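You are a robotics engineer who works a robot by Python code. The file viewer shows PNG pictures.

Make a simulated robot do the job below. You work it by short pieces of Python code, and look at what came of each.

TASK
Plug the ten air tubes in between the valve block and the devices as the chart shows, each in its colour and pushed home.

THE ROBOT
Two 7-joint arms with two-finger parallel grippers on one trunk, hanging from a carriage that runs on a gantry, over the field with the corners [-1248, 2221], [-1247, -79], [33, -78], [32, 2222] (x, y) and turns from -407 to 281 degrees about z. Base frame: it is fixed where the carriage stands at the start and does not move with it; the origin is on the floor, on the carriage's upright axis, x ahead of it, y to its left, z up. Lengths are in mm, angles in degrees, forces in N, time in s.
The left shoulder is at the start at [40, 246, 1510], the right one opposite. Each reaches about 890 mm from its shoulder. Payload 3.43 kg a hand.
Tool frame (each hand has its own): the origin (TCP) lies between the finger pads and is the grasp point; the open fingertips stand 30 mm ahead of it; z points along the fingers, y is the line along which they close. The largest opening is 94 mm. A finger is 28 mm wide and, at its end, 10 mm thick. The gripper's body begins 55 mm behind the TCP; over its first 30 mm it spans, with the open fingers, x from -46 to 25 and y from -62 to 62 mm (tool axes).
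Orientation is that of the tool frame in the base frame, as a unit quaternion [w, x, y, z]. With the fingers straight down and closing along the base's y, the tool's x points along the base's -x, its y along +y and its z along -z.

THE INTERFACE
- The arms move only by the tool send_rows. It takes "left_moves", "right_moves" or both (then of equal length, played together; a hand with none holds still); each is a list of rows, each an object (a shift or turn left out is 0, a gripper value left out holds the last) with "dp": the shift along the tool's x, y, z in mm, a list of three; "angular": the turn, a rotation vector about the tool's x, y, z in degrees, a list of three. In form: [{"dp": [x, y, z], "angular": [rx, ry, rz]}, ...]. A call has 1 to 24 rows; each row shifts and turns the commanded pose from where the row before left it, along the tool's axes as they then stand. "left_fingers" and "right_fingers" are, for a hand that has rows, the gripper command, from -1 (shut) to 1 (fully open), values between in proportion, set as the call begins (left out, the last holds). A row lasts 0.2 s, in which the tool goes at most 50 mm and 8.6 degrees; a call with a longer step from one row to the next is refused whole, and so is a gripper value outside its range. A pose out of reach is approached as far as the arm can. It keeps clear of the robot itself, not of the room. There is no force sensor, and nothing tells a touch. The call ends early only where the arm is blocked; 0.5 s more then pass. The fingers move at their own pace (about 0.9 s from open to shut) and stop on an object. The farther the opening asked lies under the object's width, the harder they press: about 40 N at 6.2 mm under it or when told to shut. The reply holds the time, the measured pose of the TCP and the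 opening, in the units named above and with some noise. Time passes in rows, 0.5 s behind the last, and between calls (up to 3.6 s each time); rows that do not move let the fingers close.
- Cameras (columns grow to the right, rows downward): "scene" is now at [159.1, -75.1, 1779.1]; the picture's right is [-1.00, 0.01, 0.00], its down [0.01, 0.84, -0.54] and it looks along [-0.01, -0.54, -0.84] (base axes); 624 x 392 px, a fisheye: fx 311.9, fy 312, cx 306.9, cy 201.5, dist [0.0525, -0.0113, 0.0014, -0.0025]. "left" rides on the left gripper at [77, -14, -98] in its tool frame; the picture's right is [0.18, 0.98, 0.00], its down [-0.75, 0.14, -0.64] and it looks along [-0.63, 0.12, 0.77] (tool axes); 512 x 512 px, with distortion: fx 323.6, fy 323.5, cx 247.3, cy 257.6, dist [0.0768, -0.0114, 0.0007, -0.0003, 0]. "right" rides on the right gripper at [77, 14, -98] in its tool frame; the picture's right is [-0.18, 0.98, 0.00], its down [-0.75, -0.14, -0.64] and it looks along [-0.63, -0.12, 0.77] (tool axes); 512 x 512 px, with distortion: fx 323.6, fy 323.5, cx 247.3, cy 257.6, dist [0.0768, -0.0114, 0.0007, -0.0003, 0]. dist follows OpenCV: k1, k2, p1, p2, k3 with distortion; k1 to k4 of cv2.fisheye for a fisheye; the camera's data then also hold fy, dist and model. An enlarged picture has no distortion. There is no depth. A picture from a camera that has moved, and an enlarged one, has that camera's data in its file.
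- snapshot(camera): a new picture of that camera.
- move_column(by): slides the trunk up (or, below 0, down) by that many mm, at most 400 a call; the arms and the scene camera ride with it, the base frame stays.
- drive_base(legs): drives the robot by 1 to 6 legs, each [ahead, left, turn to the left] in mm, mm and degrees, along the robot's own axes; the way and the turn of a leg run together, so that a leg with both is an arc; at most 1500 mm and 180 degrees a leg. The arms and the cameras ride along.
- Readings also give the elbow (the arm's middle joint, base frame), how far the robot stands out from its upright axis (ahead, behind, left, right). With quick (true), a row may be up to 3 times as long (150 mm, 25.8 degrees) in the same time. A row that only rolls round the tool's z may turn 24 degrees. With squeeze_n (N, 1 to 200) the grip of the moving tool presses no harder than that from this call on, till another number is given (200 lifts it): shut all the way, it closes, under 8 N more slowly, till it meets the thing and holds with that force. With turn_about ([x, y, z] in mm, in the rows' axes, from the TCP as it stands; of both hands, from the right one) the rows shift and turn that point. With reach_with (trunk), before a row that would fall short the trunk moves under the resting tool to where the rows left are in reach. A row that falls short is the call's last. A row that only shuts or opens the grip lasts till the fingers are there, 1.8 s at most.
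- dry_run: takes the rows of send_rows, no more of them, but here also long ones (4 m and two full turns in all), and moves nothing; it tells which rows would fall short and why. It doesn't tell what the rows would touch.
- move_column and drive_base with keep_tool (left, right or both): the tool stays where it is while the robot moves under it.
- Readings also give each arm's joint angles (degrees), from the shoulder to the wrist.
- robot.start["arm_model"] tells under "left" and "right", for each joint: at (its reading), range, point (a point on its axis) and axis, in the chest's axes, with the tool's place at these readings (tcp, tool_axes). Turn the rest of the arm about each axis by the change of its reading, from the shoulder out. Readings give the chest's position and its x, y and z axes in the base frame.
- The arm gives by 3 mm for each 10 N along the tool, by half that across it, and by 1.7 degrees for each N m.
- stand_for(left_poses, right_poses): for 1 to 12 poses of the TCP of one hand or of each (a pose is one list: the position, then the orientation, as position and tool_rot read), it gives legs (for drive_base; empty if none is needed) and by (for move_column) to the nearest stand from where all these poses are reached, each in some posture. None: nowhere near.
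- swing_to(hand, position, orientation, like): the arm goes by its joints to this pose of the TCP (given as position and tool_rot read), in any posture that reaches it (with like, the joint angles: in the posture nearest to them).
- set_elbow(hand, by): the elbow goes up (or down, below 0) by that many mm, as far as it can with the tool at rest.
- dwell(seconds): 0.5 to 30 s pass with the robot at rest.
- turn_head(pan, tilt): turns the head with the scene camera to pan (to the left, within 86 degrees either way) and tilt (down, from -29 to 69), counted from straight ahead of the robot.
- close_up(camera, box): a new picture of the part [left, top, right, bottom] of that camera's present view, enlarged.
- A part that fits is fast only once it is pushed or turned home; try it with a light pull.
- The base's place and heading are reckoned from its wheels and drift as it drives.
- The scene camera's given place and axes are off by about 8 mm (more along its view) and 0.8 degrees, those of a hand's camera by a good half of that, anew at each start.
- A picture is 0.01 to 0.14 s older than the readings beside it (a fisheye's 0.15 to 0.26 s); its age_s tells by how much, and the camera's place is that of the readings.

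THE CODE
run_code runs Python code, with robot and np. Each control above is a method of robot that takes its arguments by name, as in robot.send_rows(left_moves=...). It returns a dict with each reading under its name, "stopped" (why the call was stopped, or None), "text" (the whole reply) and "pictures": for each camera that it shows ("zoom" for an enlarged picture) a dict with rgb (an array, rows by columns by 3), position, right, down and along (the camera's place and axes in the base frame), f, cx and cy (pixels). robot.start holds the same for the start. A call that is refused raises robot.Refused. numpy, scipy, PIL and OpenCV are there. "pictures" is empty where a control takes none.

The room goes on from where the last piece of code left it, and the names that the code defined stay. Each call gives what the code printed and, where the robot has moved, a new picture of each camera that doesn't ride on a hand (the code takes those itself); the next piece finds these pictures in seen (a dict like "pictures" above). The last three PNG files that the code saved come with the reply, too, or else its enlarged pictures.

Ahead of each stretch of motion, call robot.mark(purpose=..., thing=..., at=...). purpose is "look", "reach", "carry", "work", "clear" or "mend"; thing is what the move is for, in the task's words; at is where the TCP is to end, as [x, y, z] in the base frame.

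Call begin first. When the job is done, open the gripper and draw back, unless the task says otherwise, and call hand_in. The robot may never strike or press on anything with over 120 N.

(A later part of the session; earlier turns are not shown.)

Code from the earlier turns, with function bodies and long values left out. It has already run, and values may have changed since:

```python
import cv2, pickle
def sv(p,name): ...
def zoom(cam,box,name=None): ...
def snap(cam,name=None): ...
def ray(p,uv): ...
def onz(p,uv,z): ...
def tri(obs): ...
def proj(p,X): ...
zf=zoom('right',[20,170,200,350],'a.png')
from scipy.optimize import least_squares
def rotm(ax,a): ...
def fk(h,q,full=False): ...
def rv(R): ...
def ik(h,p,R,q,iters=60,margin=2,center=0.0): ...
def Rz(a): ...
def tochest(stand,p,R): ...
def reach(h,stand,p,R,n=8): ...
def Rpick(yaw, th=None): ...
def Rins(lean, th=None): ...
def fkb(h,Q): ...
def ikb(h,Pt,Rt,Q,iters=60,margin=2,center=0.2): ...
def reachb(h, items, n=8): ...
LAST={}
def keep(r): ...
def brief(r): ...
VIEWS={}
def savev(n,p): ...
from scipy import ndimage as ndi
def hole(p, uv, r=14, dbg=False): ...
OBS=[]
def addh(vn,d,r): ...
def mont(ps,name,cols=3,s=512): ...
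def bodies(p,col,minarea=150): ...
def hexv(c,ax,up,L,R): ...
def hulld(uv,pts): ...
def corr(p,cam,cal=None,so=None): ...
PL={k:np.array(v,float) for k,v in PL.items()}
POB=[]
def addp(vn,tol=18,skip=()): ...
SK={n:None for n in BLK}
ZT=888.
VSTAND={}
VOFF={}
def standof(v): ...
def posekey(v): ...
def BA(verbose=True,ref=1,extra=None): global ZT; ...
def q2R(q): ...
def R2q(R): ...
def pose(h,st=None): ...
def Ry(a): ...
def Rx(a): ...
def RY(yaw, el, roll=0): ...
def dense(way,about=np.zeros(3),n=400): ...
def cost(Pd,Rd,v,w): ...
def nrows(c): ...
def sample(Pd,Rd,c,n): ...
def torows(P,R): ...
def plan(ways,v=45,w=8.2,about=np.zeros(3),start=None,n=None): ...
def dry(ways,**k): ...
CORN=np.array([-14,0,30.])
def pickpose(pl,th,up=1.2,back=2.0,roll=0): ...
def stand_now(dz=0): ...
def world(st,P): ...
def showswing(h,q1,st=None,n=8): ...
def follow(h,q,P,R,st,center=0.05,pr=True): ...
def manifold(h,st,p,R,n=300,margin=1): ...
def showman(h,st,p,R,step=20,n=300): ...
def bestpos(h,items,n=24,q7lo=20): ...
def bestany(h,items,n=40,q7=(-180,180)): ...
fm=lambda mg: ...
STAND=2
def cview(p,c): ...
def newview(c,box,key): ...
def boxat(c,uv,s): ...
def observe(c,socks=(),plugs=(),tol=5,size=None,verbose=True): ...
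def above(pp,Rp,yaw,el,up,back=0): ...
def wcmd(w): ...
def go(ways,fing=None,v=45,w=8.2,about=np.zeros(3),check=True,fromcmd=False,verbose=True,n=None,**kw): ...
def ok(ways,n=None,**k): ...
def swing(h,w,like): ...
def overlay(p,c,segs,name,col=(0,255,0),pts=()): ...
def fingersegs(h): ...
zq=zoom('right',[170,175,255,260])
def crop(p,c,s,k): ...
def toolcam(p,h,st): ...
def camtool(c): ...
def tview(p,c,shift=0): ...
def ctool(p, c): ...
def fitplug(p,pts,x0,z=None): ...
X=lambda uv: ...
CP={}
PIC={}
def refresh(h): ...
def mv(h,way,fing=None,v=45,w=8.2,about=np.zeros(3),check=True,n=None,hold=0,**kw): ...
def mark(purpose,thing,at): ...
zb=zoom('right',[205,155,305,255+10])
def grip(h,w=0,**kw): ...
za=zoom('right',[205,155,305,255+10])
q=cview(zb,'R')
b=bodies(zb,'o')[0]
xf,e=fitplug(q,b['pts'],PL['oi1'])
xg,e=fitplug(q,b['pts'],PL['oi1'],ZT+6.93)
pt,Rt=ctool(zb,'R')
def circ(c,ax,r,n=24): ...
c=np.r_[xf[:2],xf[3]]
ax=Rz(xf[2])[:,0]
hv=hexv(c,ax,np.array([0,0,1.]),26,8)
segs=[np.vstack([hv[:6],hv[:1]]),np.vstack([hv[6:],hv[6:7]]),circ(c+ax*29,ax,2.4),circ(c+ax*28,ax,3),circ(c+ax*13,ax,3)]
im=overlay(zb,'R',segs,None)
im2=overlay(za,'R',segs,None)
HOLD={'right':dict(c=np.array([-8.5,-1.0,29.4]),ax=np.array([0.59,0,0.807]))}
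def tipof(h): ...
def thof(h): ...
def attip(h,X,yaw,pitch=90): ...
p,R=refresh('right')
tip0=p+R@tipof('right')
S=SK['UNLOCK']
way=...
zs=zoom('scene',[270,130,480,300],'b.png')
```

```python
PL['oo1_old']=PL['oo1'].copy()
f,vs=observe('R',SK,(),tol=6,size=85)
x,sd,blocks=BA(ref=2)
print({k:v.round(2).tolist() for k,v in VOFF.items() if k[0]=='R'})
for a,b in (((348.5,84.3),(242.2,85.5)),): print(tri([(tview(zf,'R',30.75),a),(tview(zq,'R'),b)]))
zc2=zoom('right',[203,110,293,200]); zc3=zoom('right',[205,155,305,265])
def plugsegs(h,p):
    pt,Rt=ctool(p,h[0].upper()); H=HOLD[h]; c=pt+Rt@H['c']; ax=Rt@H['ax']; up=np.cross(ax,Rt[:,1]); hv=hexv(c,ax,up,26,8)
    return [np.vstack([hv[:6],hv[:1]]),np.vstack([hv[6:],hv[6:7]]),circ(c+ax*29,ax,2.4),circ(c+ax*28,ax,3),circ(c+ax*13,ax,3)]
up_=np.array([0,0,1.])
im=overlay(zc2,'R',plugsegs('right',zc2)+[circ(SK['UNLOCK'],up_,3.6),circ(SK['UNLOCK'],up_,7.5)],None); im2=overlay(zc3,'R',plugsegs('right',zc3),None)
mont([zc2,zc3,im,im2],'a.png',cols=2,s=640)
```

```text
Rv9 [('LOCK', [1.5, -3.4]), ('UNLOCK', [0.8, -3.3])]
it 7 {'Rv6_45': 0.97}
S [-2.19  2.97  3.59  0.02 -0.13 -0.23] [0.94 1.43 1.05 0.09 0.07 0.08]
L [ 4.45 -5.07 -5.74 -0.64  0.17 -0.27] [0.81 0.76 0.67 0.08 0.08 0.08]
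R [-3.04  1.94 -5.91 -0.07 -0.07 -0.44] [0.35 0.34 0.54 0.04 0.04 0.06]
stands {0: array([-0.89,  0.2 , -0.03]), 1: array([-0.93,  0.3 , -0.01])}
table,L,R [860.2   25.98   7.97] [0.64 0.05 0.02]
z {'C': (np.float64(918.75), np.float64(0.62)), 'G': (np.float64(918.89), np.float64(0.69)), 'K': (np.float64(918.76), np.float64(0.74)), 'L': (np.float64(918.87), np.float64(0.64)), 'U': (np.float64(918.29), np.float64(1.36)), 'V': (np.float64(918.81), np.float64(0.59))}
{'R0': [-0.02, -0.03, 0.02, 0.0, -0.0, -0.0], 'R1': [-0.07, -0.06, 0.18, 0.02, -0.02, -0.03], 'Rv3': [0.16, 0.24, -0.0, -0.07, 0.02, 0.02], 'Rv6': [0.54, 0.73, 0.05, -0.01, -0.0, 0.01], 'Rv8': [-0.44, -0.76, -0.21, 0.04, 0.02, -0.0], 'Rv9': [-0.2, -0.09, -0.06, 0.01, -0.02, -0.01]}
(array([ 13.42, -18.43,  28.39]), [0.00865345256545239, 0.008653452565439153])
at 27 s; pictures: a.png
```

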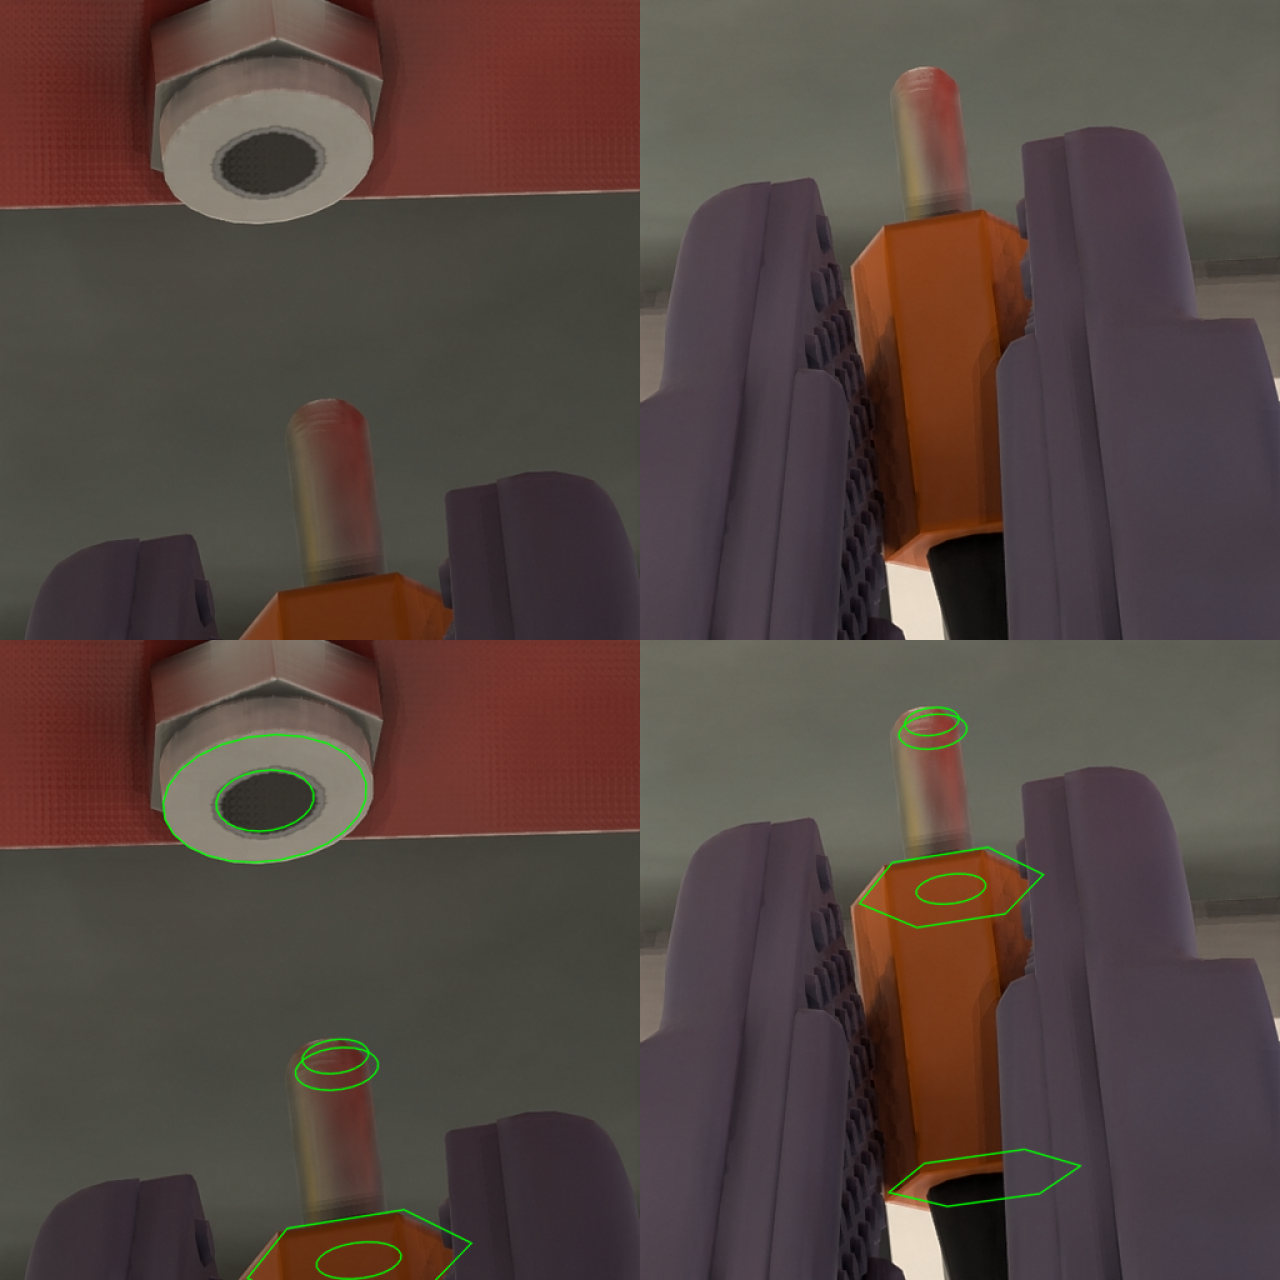

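```python
def pnp(c,key):
    # shift of the board against the model, as this view sees it
    ob=[(cview(VIEWS[v],c),n,uv) for v,n,uv in OBS if VIEWS[v].get('key')==key]
    f=lambda d:np.concatenate([(proj(p,SK[n]+d)[0]-uv)/0.4 for p,n,uv in ob]+[d/1.2])
    s=least_squares(f,np.zeros(3)); return s.x,np.sqrt(np.diag(np.linalg.inv(s.jac.T@s.jac))),s.fun[:-3]*0.4
print(pnp('R','Rv9'))
for k in ('Rv6','Rv8','Rv3'): print(k,pnp('R',k)[:2])
def edgefit(p,curves,x0,prior,search=6,pol=None,iters=3):
    # curves(x) -> (points Nx3, tangents Nx3); snaps them to the strongest colour edge along the normal
    im=ndi.gaussian_filter(p['rgb'].astype(float),(0.8,0.8,0)); x=np.array(x0,float)
    for it in range(iters):
        X,T=curves(x); uv=proj(p,X); t=proj(p,X+0.05*T)-uv; t/=np.linalg.norm(t,axis=1)[:,None]; nn=np.stack([t[:,1],-t[:,0]],1)
        sr=search if it==0 else max(2.5,search/2**it); s=np.arange(-sr,sr+.01,0.25); pts=uv[:,None]+s[None,:,None]*nn[:,None]
        prof=np.stack([np.mean([ndi.map_coordinates(im[...,ch],[pts[...,1]+o*t[:,1:2],pts[...,0]+o*t[:,0:1]],order=1,mode='nearest') for o in(-1.5,0,1.5)],0) for ch in range(3)],-1)
        g=np.linalg.norm(np.gradient(prof,axis=1),axis=2)*4; k=g.argmax(1); gm=g.max(1); good=(k>0)&(k<len(s)-1)&(gm>2.0)
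        tg=uv+s[k][:,None]*nn; wt=np.minimum(1,gm/8)*good
        f=lambda y:np.r_[((proj(p,curves(y)[0])-tg)*nn).sum(1)*wt,(y-x0)/prior]
        r=least_squares(f,x,loss='cauchy',f_scale=0.7,x_scale=prior); x=r.x
    res=r.fun[:len(uv)]; return x,tg[good],float(np.mean((np.abs(res)<1)&good))
def ringcurves(S,rad,a0=0,a1=360,n=60):
    t=np.radians(np.linspace(a0,a1,n,endpoint=False)); U=np.stack([np.cos(t),np.sin(t),0*t],1); T=np.stack([-np.sin(t),np.cos(t),0*t],1)
    return S+rad*U,T
d=pnp('R','Rv9')[0]
for vn,n,uv in OBS:
    if vn.startswith('Rv9'):
        q=cview(VIEWS[vn],'R'); S=SK[n]+d
        for r0 in (7.7,3.5):
            x,tg,fr=edgefit(q,lambda y:ringcurves(S+[y[0],y[1],0],y[2]),np.array([0,0,r0]),np.array([1,1,1.]),search=4); print(n,x.round(3).tolist(),fr)
```

```text
(array([ 0.28, -0.08,  0.15]), array([0.05, 0.14, 0.1 ]), array([-0.  , -0.07, -0.  ,  0.07]))
Rv6 (array([0.72, 0.52, 0.36]), array([0.04, 0.04, 0.07]))
Rv8 (array([-0.77, -0.31, -0.52]), array([0.06, 0.06, 0.1 ]))
Rv3 (array([-0.68,  0.04, -0.46]), array([0.04, 0.07, 0.1 ]))
LOCK [-0.256, 0.481, 7.775] 0.9833333333333333
LOCK [0.011, -0.062, 3.544] 0.9833333333333333
UNLOCK [-0.054, 0.449, 7.815] 0.9333333333333333
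UNLOCK [0.022, -0.057, 3.541] 0.9833333333333333
at 27 s; pictures: none, as the robot has not moved
```

```python
def seg(a,b,n,t0=0.12,t1=0.88):
    t=np.linspace(t0,t1,n)[:,None]; return a+(b-a)*t,np.tile((b-a)/np.linalg.norm(b-a),(n,1))
def plugcurves(c,ax,up,o,closed=False,side=1):
    hv=hexv(c,ax,up,26,8); out=[]
    for k in (0,1,2):
        vis=(not closed) or k==1 or (k==0)==(side>0)
        if vis: out.append(seg(hv[k],hv[k+1],6 if k!=1 else 10))
        if k==1 or not closed: out.append(seg(hv[6+k],hv[7+k],6 if k!=1 else 10,0.15,0.85))
    if not closed: out+=[seg(hv[0],hv[6],12),seg(hv[3],hv[9],12)]
    m=np.cross(ax,c+20*ax-o); m/=np.linalg.norm(m); a=np.cross(m,ax); a*=np.sign(a@(o-c))
    for s in(-1,1): out.append(seg(c+17*ax+s*3*m,c+27.3*ax+s*3*m,10,0,1))
    t=np.radians(np.linspace(-40,40,8))[:,None]; out.append((c+29*ax+2.3*(np.cos(t)*a+np.sin(t)*m),-np.sin(t)*a+np.cos(t)*m))
    return np.vstack([a for a,b in out]),np.vstack([b for a,b in out])
def drawfit(p,X,tg):
    im=p['rgb'].copy()
    for uv in proj(p,X): cv2.circle(im,tuple(np.round(uv*16).astype(int).tolist()),16,(0,255,0),-1,cv2.LINE_AA,4)
    return im
def fitlying(z,c,x0,zprior=3):
    q=cview(z,c); cur=lambda y:plugcurves(y[:3],Rz(y[3])[:,0],np.array([0,0,1.]),q['position'])
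    x,tg,fr=edgefit(q,cur,x0,np.array([3,3,zprior,3.]),search=5); return x,fr,drawfit(q,cur(x)[0],tg)
def fitheld(z,c,H,prior=(1.5,1.5,0.02,1.5,0.02,3),search=14,iters=4):
    q=tview(z,c); o=q['position']; ax0=H['ax']; y0=np.array([0,1.,0]); up0=np.cross(ax0,y0)
    vd=H['c']+20*ax0-o; vd/=np.linalg.norm(vd)
    def st(y):
        R=cv2.Rodrigues(np.radians(y[3]*up0+y[4]*y0+y[5]*ax0))[0]
        return H['c']+y[0]*ax0+y[1]*y0+y[2]*vd,R@ax0,R@up0
    cur=lambda y:plugcurves(*st(y),o,closed=True,side=-1 if c=='R' else 1)
    x,tg,fr=edgefit(q,cur,np.zeros(6),np.array(prior),search=search,iters=iters); cc,aa,uu=st(x)
    return dict(c=cc,ax=aa),x,fr,drawfit(q,cur(x)[0],tg)
q=cview(zb,'R'); xf,e=fitplug(q,bodies(zb,'o')[0]['pts'],PL['oi1']); print(xf)
xe,fr,im0=fitlying(zb,'R',np.r_[xf[:2],xf[3],xf[2]]); print(xe,fr,'table says',ZT+6.93)
pt,Rt=ctool(zb,'R'); H0=dict(c=Rt.T@(xe[:3]-pt),ax=Rt.T@Rz(xe[3])[:,0]); print(H0)
H0['c'][1]=-1.2
H1,x,fr,im1=fitheld(za,'R',H0); print(H1,x,fr)
H2,x,fr,im2=fitheld(zc3,'R',H0); print(H2,x,fr)
H3,x,fr,im3=fitheld(zc3,'R',H0,prior=(1.5,1.5,3,1.5,0.02,3)); print(H3,x,fr)
mont([im0,im1,im2],'a.png')
```

```text
[ 140.83 -667.58    3.86  865.77]
[ 139.83 -667.83  867.98    3.91] 0.9479166666666666 table says 867.1294187598745
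{'c': array([-6.66, -0.15, 26.24]), 'ax': array([ 0.59, -0.  ,  0.8 ])}
{'c': array([-6.77, -1.25, 26.1 ]), 'ax': array([ 0.59, -0.02,  0.8 ])} [-0.18 -0.06  0.   -0.87 -0.   -0.  ] 0.5185185185185185
{'c': array([-6.81, -1.65, 26.03]), 'ax': array([0.59, 0.01, 0.8 ])} [-0.26 -0.45  0.    0.57 -0.   -0.73] 0.4074074074074074
{'c': array([-10.4 ,  -1.88,  34.13]), 'ax': array([ 0.59, -0.01,  0.8 ])} [ 0.28 -0.01  8.62 -0.32 -0.   -0.47] 0.5370370370370371
at 27 s; pictures: a.png
```

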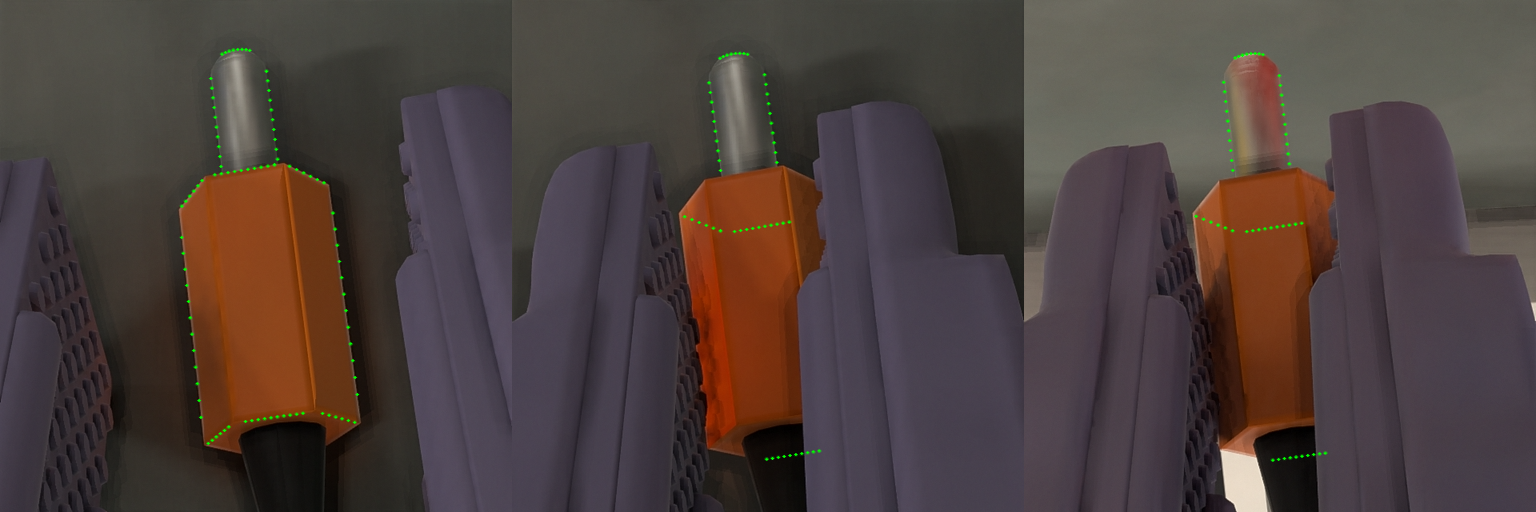

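```python
def fitheld(z,c,H,prior=(1.5,1.5,0.02,1.5,0.02,3),search=14,iters=4):
    q=tview(z,c); o=q['position']; ax0=H['ax']; y0=np.array([0,1.,0]); up0=np.cross(y0,ax0)
    vd=H['c']+20*ax0-o; vd/=np.linalg.norm(vd)
    def st(y):
        R=cv2.Rodrigues(np.radians(y[3]*up0+y[4]*y0+y[5]*ax0))[0]
        return H['c']+y[0]*ax0+y[1]*y0+y[2]*vd,R@ax0,R@up0
    cur=lambda y:plugcurves(*st(y),o,closed=True,side=1 if c=='R' else -1)
    x,tg,fr=edgefit(q,cur,np.zeros(6),np.array(prior),search=search,iters=iters); cc,aa,uu=st(x)
    return dict(c=cc,ax=aa),x,fr,drawfit(q,cur(x)[0],tg)
H0['c']=np.array([-7.3,-1.3,27.3])
H1,x,fr,im1=fitheld(za,'R',H0); print(H1,x,fr)
H2,x,fr,im2=fitheld(zc3,'R',H0); print(H2,x,fr)
H3,x,fr,im3=fitheld(zc3,'R',H0,prior=(1.5,1.5,3,1.5,0.02,3)); print(H3,x,fr)
HOLD['right']=H2
S=SK['UNLOCK']+pnp('R','Rv9')[0]
p,R=refresh('right'); print('tip-socket',p+R@tipof('right')-S,'axis',R@HOLD['right']['ax'])
r=mv('right',[attip('right',S+[0,0,3.5],105)],v=7,w=3)
zc4=zoom('right',[205,125,290,210])
def bore(z,c,S,n=None):
    q=cview(z,c); x,tg,fr=edgefit(q,lambda y:ringcurves(S+[y[0],y[1],0],3.54),np.zeros(2),np.array([1.5,1.5]),search=10,iters=4); return S+[x[0],x[1],0],fr
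S2,fr=bore(zc4,'R',S); p,R=refresh('right'); print(S2-S,fr,'tip-socket',p+R@tipof('right')-S2)
f,vs=observe('R',['LOCK'],(),size=85)
im=overlay(zc4,'R',plugsegs('right',zc4)+[circ(S2,up_,3.54)],None)
mont([im2,zc4,im],'a.png')
```

```text
{'c': array([-7.3 , -1.42, 27.3 ]), 'ax': array([ 0.59, -0.02,  0.8 ])} [-0.   -0.12 -0.    0.72  0.   -0.32] 0.8518518518518519
{'c': array([-7.4 , -1.37, 27.16]), 'ax': array([ 0.59, -0.01,  0.8 ])} [-0.17 -0.07 -0.    0.4   0.    0.12] 0.5740740740740741
{'c': array([-5.6 , -1.16, 23.4 ]), 'ax': array([ 0.59, -0.01,  0.8 ])} [-0.29 -0.18 -4.13  0.29 -0.    0.32] 0.6111111111111112
tip-socket [ 1.63  0.58 21.12] axis [-0.01  0.   -1.  ]
right 4 rows t=28.1 err [-1.2  0.5 -0.5] [-0.14  0.26 -0.16] cam-read [ 2.5 -0.4  0.2] w 14.4 q [1, 43, -1, 65, -17, -42, 72]
[-0.76  0.87  0.  ] 0.9166666666666666 tip-socket [-0.7  -0.52  3.  ]
Rv10 [('LOCK', [-0.6, 0.7])]
at 28 s; pictures: scene, a.png
```

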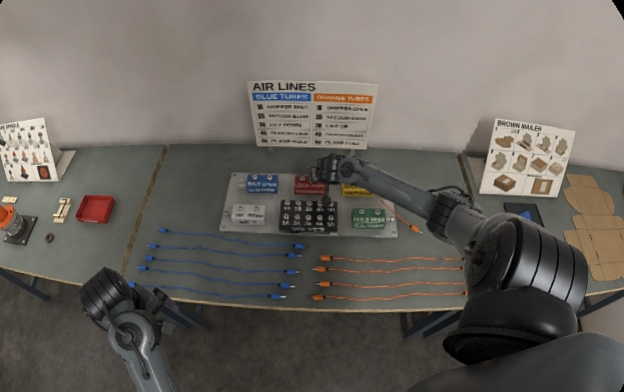

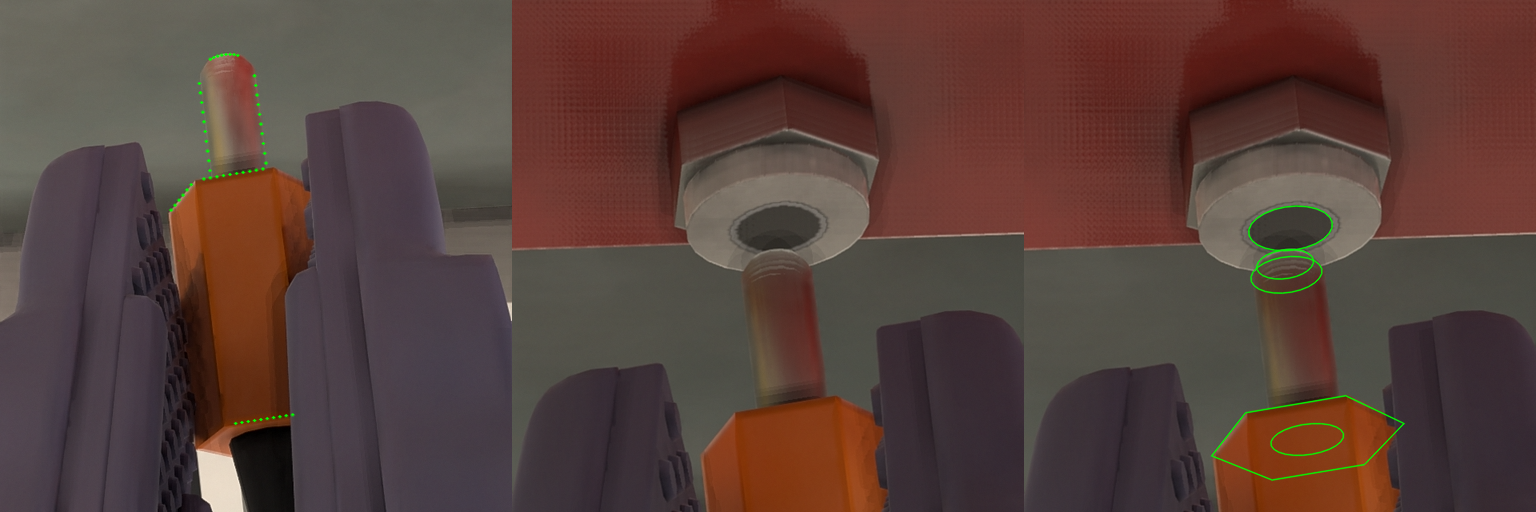

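```python
def addbore(z,c,n,S,key):
    vn=f'{key}_{len(VIEWS)}'; p=savev(vn,z); p['key']=key; VSTAND[vn]=STAND; OBS.append((vn,n,proj(cview(z,c),S)[0]))
addbore(zc4,'R','UNLOCK',S2,'Rv10')
d,s_,res=pnp('R','Rv10'); print(d,s_,res)
S=SK['UNLOCK']+d; p,R=refresh('right'); e=p+R@tipof('right')-S; print('tip-socket',e)
mark('work','push orange plug home in CHANGER UNLOCK',p-e-[0,0,16])
def rel(h,steps,fing=None,**kw):
    p,R=CP[h]; rows=[dict(dp=[float(a) for a in R.T@np.array(s,float)]) for s in steps]; a={h+'_moves':rows}
    if fing is not None: a[h+'_fingers']=wcmd(fing)
    r0=np.array(LAST[h+'_position']); r=keep(robot.send_rows(**a,**kw)); p2,R2=refresh(h)
    print(f"t={LAST['t']} asked",np.sum(steps,0).round(1),'cam',(p2-p).round(1),'read',(np.array(LAST[h+'_position'])-r0).round(1),'rot',np.degrees(rv(R2@R.T)).round(2),'w',LAST[h+'_width'],r['stopped']); return r
r=rel('right',[[-e[0],-e[1],-1],[0,0,-1.5],[0,0,-1.5],[0,0,-2],[0,0,-e[2]+1]])
zc5=zoom('right',[205,135,290,220]); f,vs=observe('R',['LOCK'],(),size=85)
im=overlay(zc5,'R',plugsegs('right',zc5)+[circ(S,up_,3.54)],None)
mont([zc5,im],'a.png',cols=2,s=700)
```

```text
[-0.37  0.19 -0.25] [0.05 0.13 0.08] [ 0.01  0.53 -0.01 -0.51]
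tip-socket [-0.81  0.08  3.4 ]
t=29.5 asked [ 0.8 -0.1 -8.4] cam [ 0.5  0.  -7.4] read [ 0.8 -0.6 -6.4] rot [-0.05 -0.16  0.14] w 14.4 None
Rv11 [('LOCK', [-0.7, 1.6])]
at 29 s; pictures: scene, a.png
```

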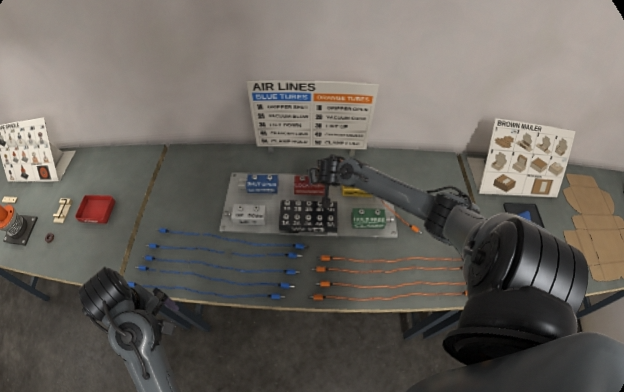

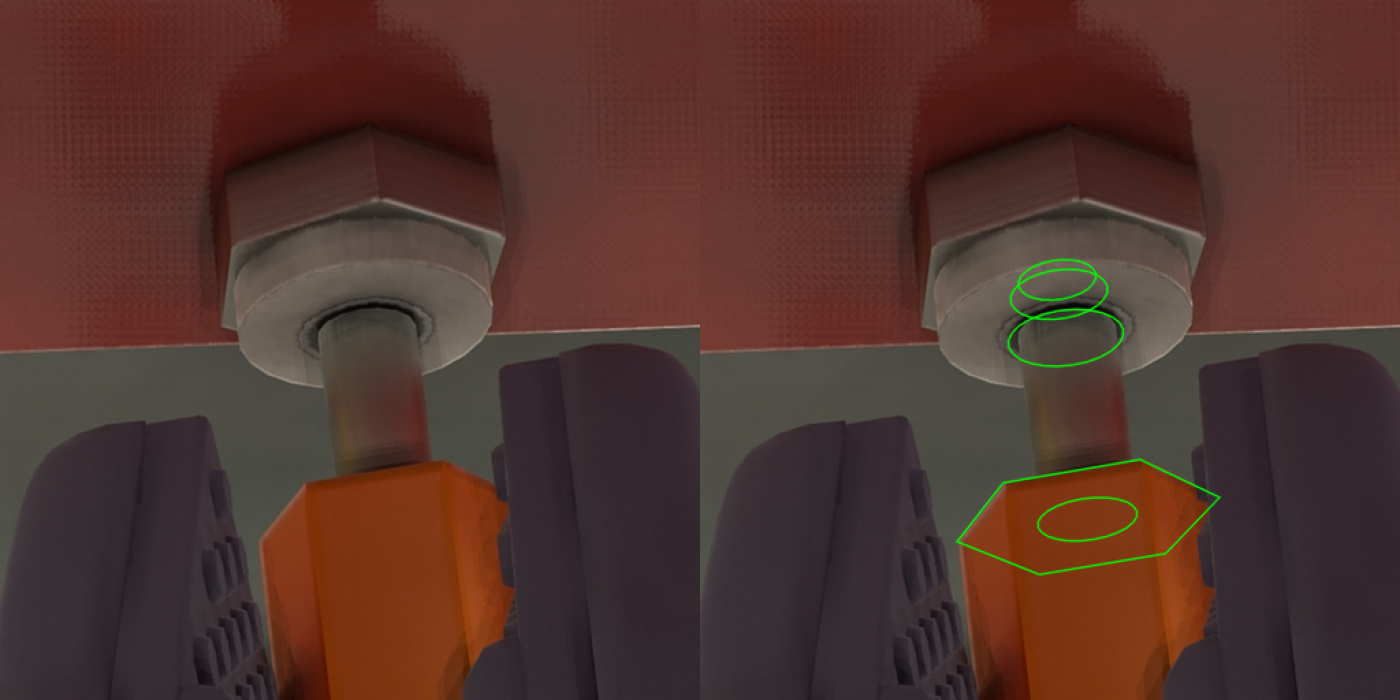

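```python
r=rel('right',[[0,0,-4],[0,0,-4],[0,0,-3],[0,0,-2.5],[0,0,-1.5],[0,0,0]])
zc6=zoom('right',[205,150,290,235]); f,vs=observe('R',['LOCK'],(),size=85)
p,R=CP['right']; print('tip-socket',p+R@tipof('right')-S)
im=overlay(zc6,'R',plugsegs('right',zc6)+[circ(S,up_,7.8)],None)
mont([zc6,im],'a.png',cols=2,s=700)
```

```text
t=30.9 asked [  0.   0. -15.] cam [  0.1  -0.2 -10.2] read [  1.4   0.  -12.2] rot [-0.35 -0.04 -0.15] w 14.4 None
Rv12 []
tip-socket [ -0.06  -0.46 -13.95]
at 31 s; pictures: scene, a.png
```

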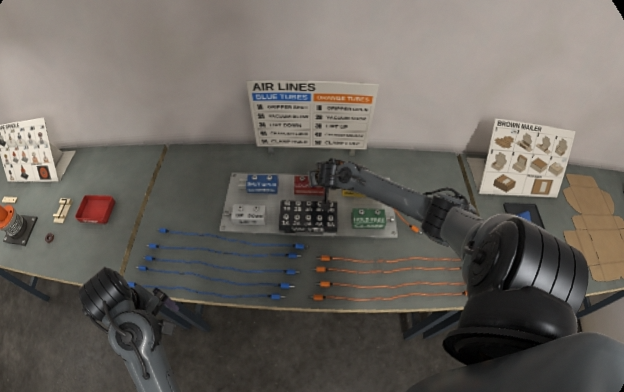

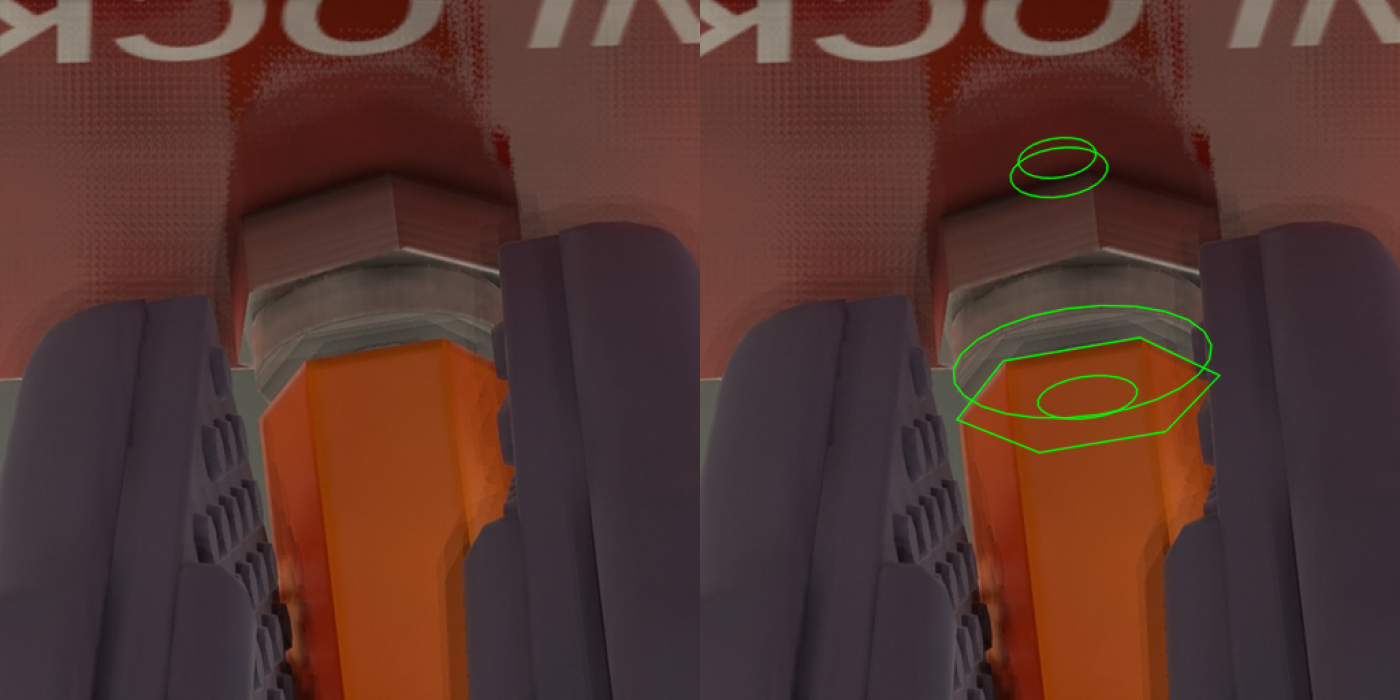

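```python
r=rel('right',[[0,0,-2],[0,0,-2],[0,0,0]])
zc7=zoom('right',[205,150,290,235])
p,R=CP['right']; print('tip-socket',p+R@tipof('right')-S)
mont([zc6,zc7],'a.png',cols=2,s=700)
```

```text
t=31.5 asked [ 0  0 -4] cam [-0.1  0.6 -1.6] read [-0.1 -0.1 -0.7] rot [-0.11 -0.   -0.05] w 14.4 None
tip-socket [ -0.18   0.06 -15.47]
at 32 s; pictures: scene, a.png
```

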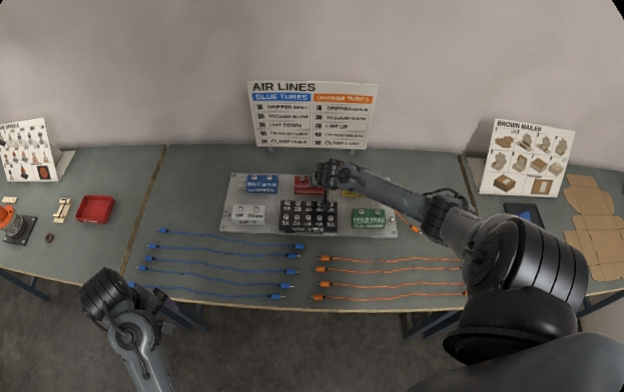

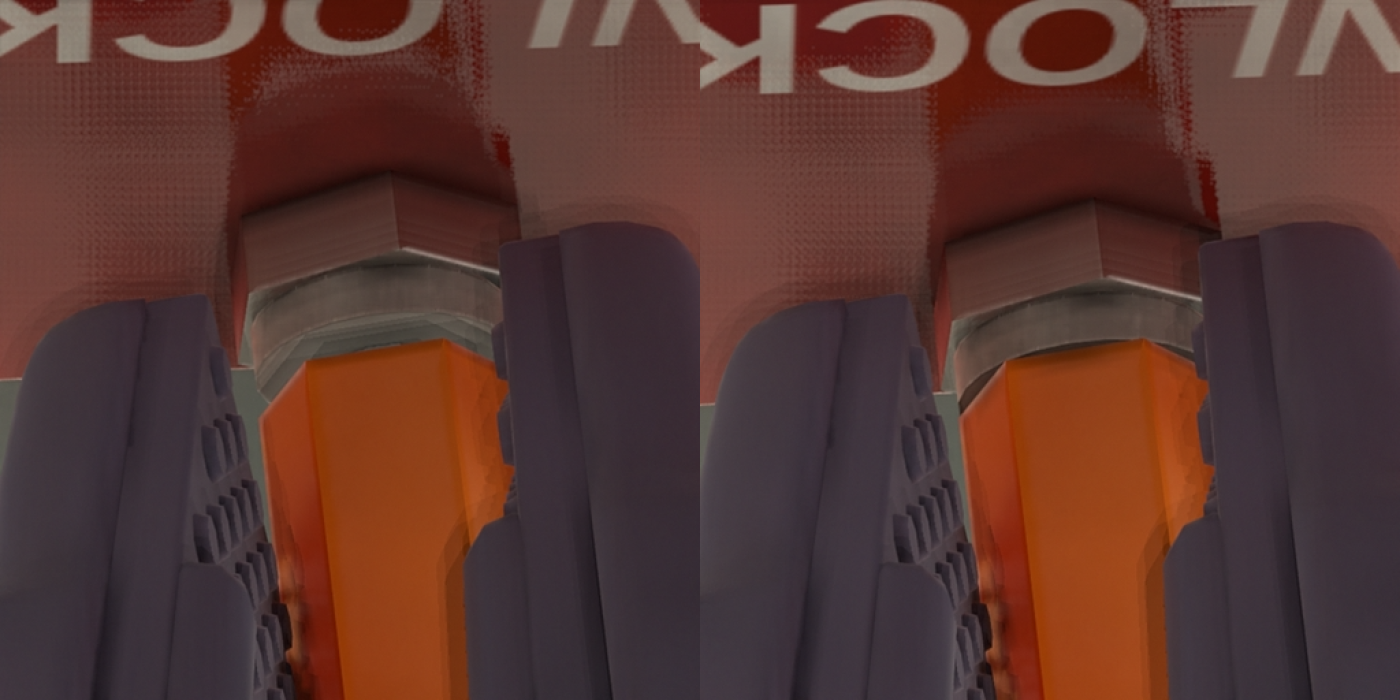

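```python
r=rel('right',[[0,0,4],[0,0,4],[0,0,3.5],[0,0,0]])
zc8=zoom('right',[205,150,290,235])
p,R=CP['right']; print('tip-socket',p+R@tipof('right')-S)
mont([zc7,zc8],'a.png',cols=2,s=700)
zo=zoom('scene',[370,185,440,255],'b.png')
```

```text
t=32.5 asked [ 0.   0.  11.5] cam [-0.1  0.4  1.2] read [0.2 0.5 1.1] rot [0.48 0.19 0.23] w 14.4 None
tip-socket [ -0.38   0.91 -14.43]
at 33 s; pictures: scene, a.png, b.png
```

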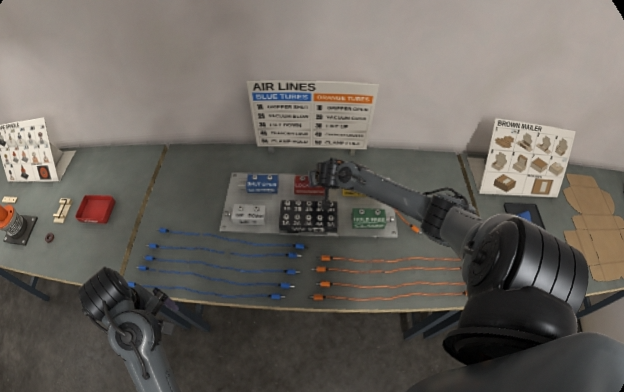

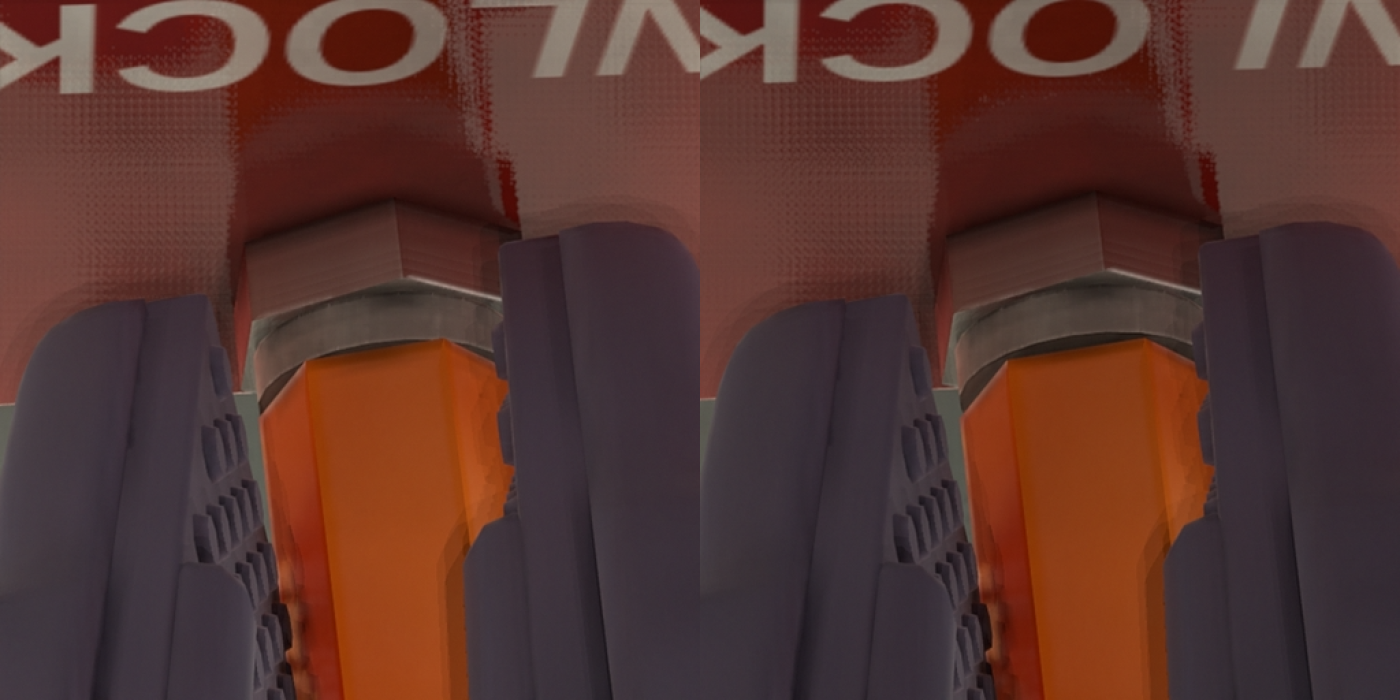

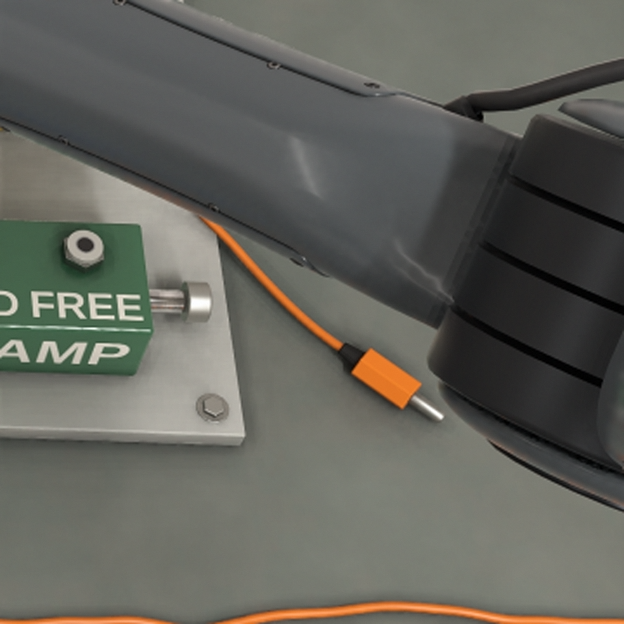

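```python
def locate(z,c,col,near=None):
    q=cview(z,c); out=[]
    for b in bodies(z,col):
        X=onz(q,b['c'],ZT+6.93); best=None
        for y0 in (0,45,90,135):
            xf,e=fitplug(q,b['pts'],np.r_[X[:2],y0],ZT+6.93)
            if best is None or e<best[1]: best=(xf,e)
        xf,e=best; ax=Rz(xf[2])[:,0]; cc=np.r_[xf[:2],ZT+6.93]; g=z['rgb'].astype(float).mean(2); val=[]
        for s in (1,-1):
            uv=proj(q,cc+s*np.linspace(17,20,5)[:,None]*ax); val.append(ndi.map_coordinates(g,[uv[:,1],uv[:,0]],order=1,mode='nearest').mean())
        yaw=(xf[2]+(0 if val[0]>val[1] else 180))%360; out.append((np.r_[xf[:2],yaw],round(e,2),np.round(val)))
    if near is not None: out.sort(key=lambda o:np.linalg.norm(o[0][:2]-near[:2]))
    return out
o=locate(zo,'S','o'); print(o); pl=o[0][0]
for hd in (-10,-26,-45,-60):
    s=''
    for zc in (1400,1430,1460,1511):
        mg,Q=bestany('right',[((30,-75,hd,zc),*pickpose(pl+[0,0,dy],th)) for th in (36,45) for dy in (0,15)],n=30); s+=f'  z{zc} '+fm(mg)
    print('right',hd,s)
for hd in (-110,-125,-140):
    s=''
    for zc in (1400,1450,1511):
        mg,Q=bestany('left',[((30,-75,hd,zc),*pickpose(pl,th)) for th in (36,45)],n=30,q7=(20,180)); s+=f'  z{zc} '+fm(mg)
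    print('left',hd,s)
```

```text
[(array([-173.74, -735.07,  138.74]), np.float64(0.24), array([224.,  43.]))]
right -10   z1400 11/11/20/21  z1430 15/17/25/24  z1460 17/22/23/25  z1511 -/-/-/30
right -26   z1400 8/4/8/6  z1430 12/5/5/7  z1460 8/16/17/14  z1511 -/-/-/25
right -45   z1400 7/11/11/11  z1430 -/14/14/18  z1460 -/-/-/20  z1511 -/-/-/-
right -60   z1400 -/-/-/14  z1430 -/-/-/-  z1460 -/-/-/-  z1511 -/-/-/-
left -110   z1400 -/-  z1450 -/-  z1511 -/-
left -125   z1400 -/-  z1450 -/-  z1511 -/-
left -140   z1400 -/23  z1450 -/-  z1511 -/-
at 33 s; pictures: none, as the robot has not moved
```

```python
for hd,zc,th in ((-26,1460,40),(-26,1475,42),(-15,1470,38),(-15,1470,42)):
    st=(30,-75,hd,zc); print(hd,zc,th); showman('right',st,*pickpose(pl,th),step=25,n=400)
```

```text
-26 1460 40
    [ 16.  38.  21.  18.  31. -98. -63.] m 16 elbow [ -47. -553. 1218.]
    [ 15.  38.  21.  19.  30. -98. -62.] m 17 elbow [ -50. -551. 1216.]
    [   9.   39.   34.   27.  -20. -101.  -19.] m 14 elbow [ -84. -547. 1216.]
    [ 12.  42.  33.  20. -29. -99. -10.] m 16 elbow [ -78. -561. 1229.]
-26 1475 42
    [ 11.  37.  28.  25.  13. -98. -47.] m 17 elbow [ -69. -540. 1223.]
    [ 11.  41.  32.  21. -22. -96. -17.] m 19 elbow [ -78. -556. 1239.]
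    [ 14.  43.  30.  15. -26. -93. -12.] m 13 elbow [ -71. -568. 1251.]
-15 1470 38
    [ -0.  40.  42.  20.   9. -96. -46.] m 18 elbow [ -35. -557. 1226.]
    [ -2.  41.  46.  21.  -8. -96. -31.] m 19 elbow [ -44. -559. 1230.]
    [  16.   48. -146.    7.  -18.   83.  127.] m 1 elbow [ -18. -567. 1234.]
    [  11.   50. -146.    4.   15.   84.  156.] m 1 elbow [ -41. -569. 1240.]
-15 1470 42
    [ -1.  38.  43.  25.  31. -96. -66.] m 19 elbow [ -36. -544. 1214.]
    [ -3.  37.  44.  28.  26. -97. -62.] m 18 elbow [ -44. -538. 1211.]
    [ -6.  40.  54.  26. -29. -96. -13.] m 19 elbow [ -65. -552. 1228.]
    [ -6.  41.  54.  25. -30. -96. -12.] m 19 elbow [ -64. -554. 1229.]
    [  20.   49. -139.   11.  -39.   75.  106.] m 8 elbow [  -2. -574. 1240.]
    [  27.   54. -144.   24.  -32.   69.  113.] m 3 elbow [  10. -598. 1270.]
at 33 s; pictures: none, as the robot has not moved
```

```python
DONE={'UNLOCK':'o'}
def release(h,unload,wd=28,back=38,up=0):
    p,R=refresh(h); rows=[dict(dp=[float(a) for a in R.T@np.array([0,0,unload])]),dict(dp=[0,0,0]),dict(dp=[0,0,0])]
    tot=np.array([0,0,-back])+R.T@np.array([0,0,up])
    rows+=[dict(dp=[float(a) for a in tot*f]) for f in (0.15,0.35,0.5)]
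    r=keep(robot.send_rows(**{h+'_moves':rows,h+'_fingers':wcmd(wd)})); p2,R2=refresh(h); print('released t',LAST['t'],(p2-p).round(1),'w',LAST[h+'_width'],r['stopped'])
def column(by,**kw):
    r=keep(robot.move_column(by=by,**kw)); print('column t',LAST['t'],LAST['chest position'],r['stopped']); return r
p,R=CP['right']
mark('clear','orange plug in CHANGER UNLOCK',p-38*R[:,2])
release('right',-2.5,wd=30)
zr1=zoom('right',[190,110,320,240],'a.png'); sv(PIC['right'],'b.png')
PL['oo1']=pl.copy(); POB[:]=[(v,('oo1_old' if n=='oo1' else n),p_) for v,n,p_ in POB]
pp,Rp=pickpose(pl,41,up=1.2,back=3)
pre=above(pp,Rp,pl[2],41,36+45)
p,R=CP['right']
w1=(np.array([60,-820,1060.]),RY(115,100)); w2=above(pp,Rp,pl[2]-6,55,125,-0)
rows,PRs=plan({'right':[w1,w2,pre]},start={'right':(p,R)})
follow('right',np.array(LAST['right_joint angles']),*PRs['right'],stand_now())
print(ok({'right':[w1,w2,pre]},start={'right':(p,R)}))
```

```text
released t 34.2 [-5.6 21.3 33.2] w 30.3 None
   0 [ -4.  44.   1.  74. -18. -46.  76.] 0.0 elbow [-132. -532. 1265.]
   1 [ -6.  44.   9.  77. -31. -48.  79.] 0.0 elbow [-143. -532. 1269.]
   2 [ -6.  44.  20.  79. -53. -51.  84.] 0.0 elbow [-146. -534. 1273.]
   3 [ -4.  46.  27.  77. -72. -50.  90.] 0.0 elbow [-143. -546. 1283.]
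   4 [ -7.  55.  21.  74. -80. -39.  97.] 0.0 elbow [-159. -572. 1322.]
   5 [-13.  66.  12.  73. -79. -23. 101.] 0.0 elbow [-178. -595. 1375.]
   6 [-19.  71.   9.  72. -79. -14. 100.] 0.0 elbow [-188. -602. 1402.]
   7 [-25.  76.   6.  71. -79.  -6.  98.] 0.0 elbow [-192. -607. 1424.]
   8 [-25.  79.  -2.  68. -78.   0.  94.] 0.0 elbow [-187. -613. 1437.]
   9 [ -9.  79. -24.  60. -81.   4.  87.] 0.0 elbow [-172. -618. 1431.]
   10 [ 26.  76. -70.  50. -82.  12.  81.] 0.0 elbow [-132. -629. 1418.]
   11 [  45.   63. -108.   32.  -82.   29.   74.] 0.0 elbow [ -58. -626. 1376.]
   12 [  46.   49. -145.   21.  -69.   61.   82.] 1.8 elbow [ -13. -598. 1326.]
   13 [  43.   46. -145.   18.  -69.   63.   81.] 17.8 elbow [  -6. -586. 1310.]
(True, 'every row is in reach')
at 34 s; pictures: scene, a.png, b.png
```

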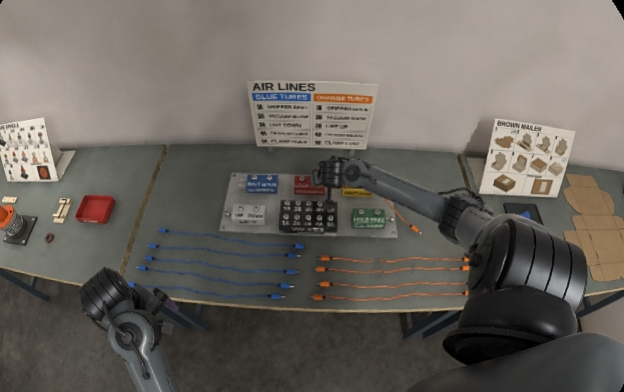

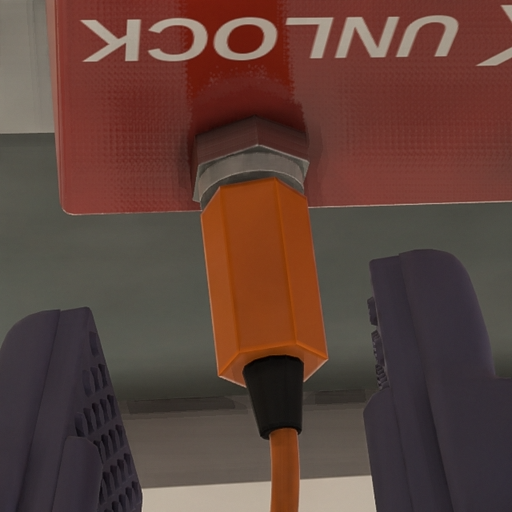

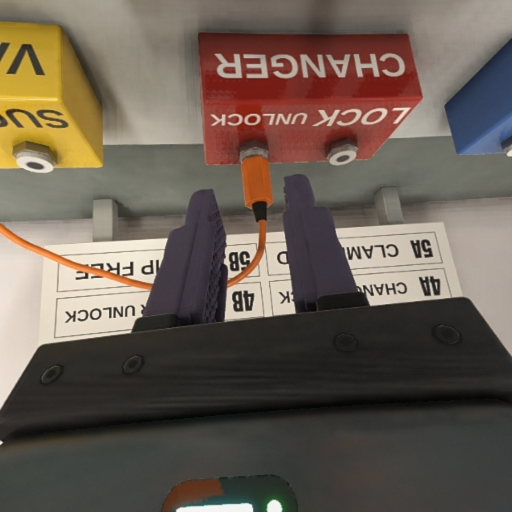

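```python
st=stand_now(); showman('right',st,*pre,step=25,n=400)
q1,e=ik('right',*tochest(st,*pre),[8,39,30,35,-30,-100,-10],center=0.03); print(q1.round(),e); showswing('right',q1,st,10)
```

```text
[  19.   39.   14.   16.   57. -101.  -88.] m 14 elbow [ -35. -559. 1274.]
    [  18.   38.   14.   18.   57. -102.  -87.] m 13 elbow [ -39. -556. 1272.]
    [   2.   36.   25.   41.   28. -111.  -60.] m 4 elbow [ -99. -522. 1247.]
    [   2.   35.   42.   44.  -17. -111.  -23.] m 4 elbow [-106. -517. 1245.]
    [  12.   45.   41.   20.  -56. -103.   12.] m 12 elbow [ -88. -572. 1294.]
    [  15.   47.   37.   15.  -57. -100.   14.] m 13 elbow [ -84. -581. 1304.]
[   4.   36.   46.   39.  -35. -110.   -8.] 3.833564879350229e-06
   0.0 tcp [ 153. -853.  983.] z [ 0.15 -0.58 -0.8 ] elbow [-134. -532. 1266.] wrist [ 125. -744. 1136.]
   0.1 tcp [ 110. -875.  984.] z [ 0.   -0.57 -0.82] elbow [-131. -532. 1265.] wrist [ 110. -767. 1140.]
   0.2 tcp [  67. -888.  984.] z [-0.14 -0.53 -0.84] elbow [-127. -532. 1264.] wrist [  93. -788. 1143.]
   0.3 tcp [  24. -892.  983.] z [-0.27 -0.45 -0.85] elbow [-123. -532. 1263.] wrist [  74. -806. 1145.]
   0.4 tcp [ -17. -887.  981.] z [-0.38 -0.35 -0.86] elbow [-120. -532. 1261.] wrist [  55. -820. 1144.]
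   0.5 tcp [ -53. -875.  979.] z [-0.46 -0.23 -0.86] elbow [-117. -532. 1260.] wrist [  35. -832. 1142.]
   0.6 tcp [ -86. -857.  976.] z [-0.53 -0.09 -0.84] elbow [-113. -532. 1259.] wrist [  15. -840. 1137.]
   0.7 tcp [-113. -833.  974.] z [-0.57  0.06 -0.82] elbow [-110. -531. 1258.] wrist [  -5. -844. 1130.]
   0.8 tcp [-134. -806.  972.] z [-0.59  0.21 -0.78] elbow [-107. -531. 1257.] wrist [ -23. -846. 1121.]
   0.9 tcp [-150. -776.  972.] z [-0.59  0.36 -0.73] elbow [-104. -530. 1255.] wrist [ -39. -845. 1110.]
   1.0 tcp [-161. -746.  973.] z [-0.57  0.5  -0.66] elbow [-101. -529. 1254.] wrist [ -54. -841. 1097.]
at 34 s; pictures: none, as the robot has not moved
```

```python
def jpose(h,q,st=None):
    st=st or stand_now(); p,R=fk(h,q); return world(st,p)[0],Rz(st[2])@R
q0=np.array(LAST['right_joint angles']); q1=np.array([10,42,38,27,-40,-104,-2.])
Rs=[jpose('right',q0+(q1-q0)*s)[1] for s in (0.25,0.5,0.75)]
way=[(np.array([60,-828,997.]),Rs[0]),(np.array([-35,-815,992.]),Rs[1]),(np.array([-112,-790,980.]),Rs[2]),pre]
p,R=refresh('right'); rows,PRs=plan({'right':way},start={'right':(p,R)})
Qf=follow('right',q0,*PRs['right'],stand_now())
mark('reach','orange tube 4B - CHANGER UNLOCK, free plug',pp)
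r=mv('right',way,v=40,w=7.5)
if r:
    column(-45); refresh('right'); sv(PIC['right'],'a.png'); zs=zoom('scene',[290,140,460,270],'b.png')
```

```text
0 [ -4.  44.   1.  74. -18. -46.  76.] 0.0 elbow [-132. -532. 1265.]
   1 [ -6.  45.   3.  76. -22. -51.  77.] 0.0 elbow [-141. -532. 1269.]
   2 [ -8.  45.   6.  79. -29. -58.  78.] 0.0 elbow [-151. -531. 1272.]
   3 [ -9.  45.   9.  80. -35. -65.  78.] 0.0 elbow [-156. -529. 1273.]
   4 [ -9.  43.  14.  78. -43. -70.  77.] 0.0 elbow [-155. -524. 1268.]
   5 [ -8.  41.  19.  75. -52. -75.  75.] 0.0 elbow [-148. -520. 1261.]
   6 [ -6.  40.  24.  70. -58. -80.  71.] 0.0 elbow [-138. -519. 1257.]
   7 [ -3.  39.  28.  65. -63. -85.  66.] 0.0 elbow [-128. -520. 1254.]
   8 [ -1.  38.  33.  59. -66. -90.  59.] 0.0 elbow [-119. -521. 1252.]
   9 [  1.  38.  37.  53. -67. -94.  53.] 0.0 elbow [-111. -527. 1254.]
   10 [  4.  38.  38.  47. -66. -98.  46.] 0.0 elbow [-104. -535. 1259.]
   11 [   6.   39.   41.   40.  -67. -100.   39.] 0.0 elbow [ -99. -543. 1266.]
   12 [   8.   41.   42.   33.  -66. -101.   32.] 0.0 elbow [ -96. -554. 1276.]
   13 [  11.   44.   41.   25.  -63. -101.   25.] 0.0 elbow [ -92. -567. 1289.]
   14 [  13.   45.   39.   19.  -59. -101.   17.] 0.0 elbow [ -88. -575. 1297.]
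   15 [  14.   46.   39.   17.  -57. -102.   13.] 0.0 elbow [ -86. -578. 1300.]
right 16 rows t=37.9 err [-1.2  1.1 -1.1] [ 0.23 -0.34  0.27] cam-read [ 0.2  0.2 -0.2] w 30.3 q [15, 47, 36, 14, -58, -99, 14]
column t 39.0 [29.0, -73.6, 1466.6] None
at 39 s; pictures: scene, a.png, b.png
```

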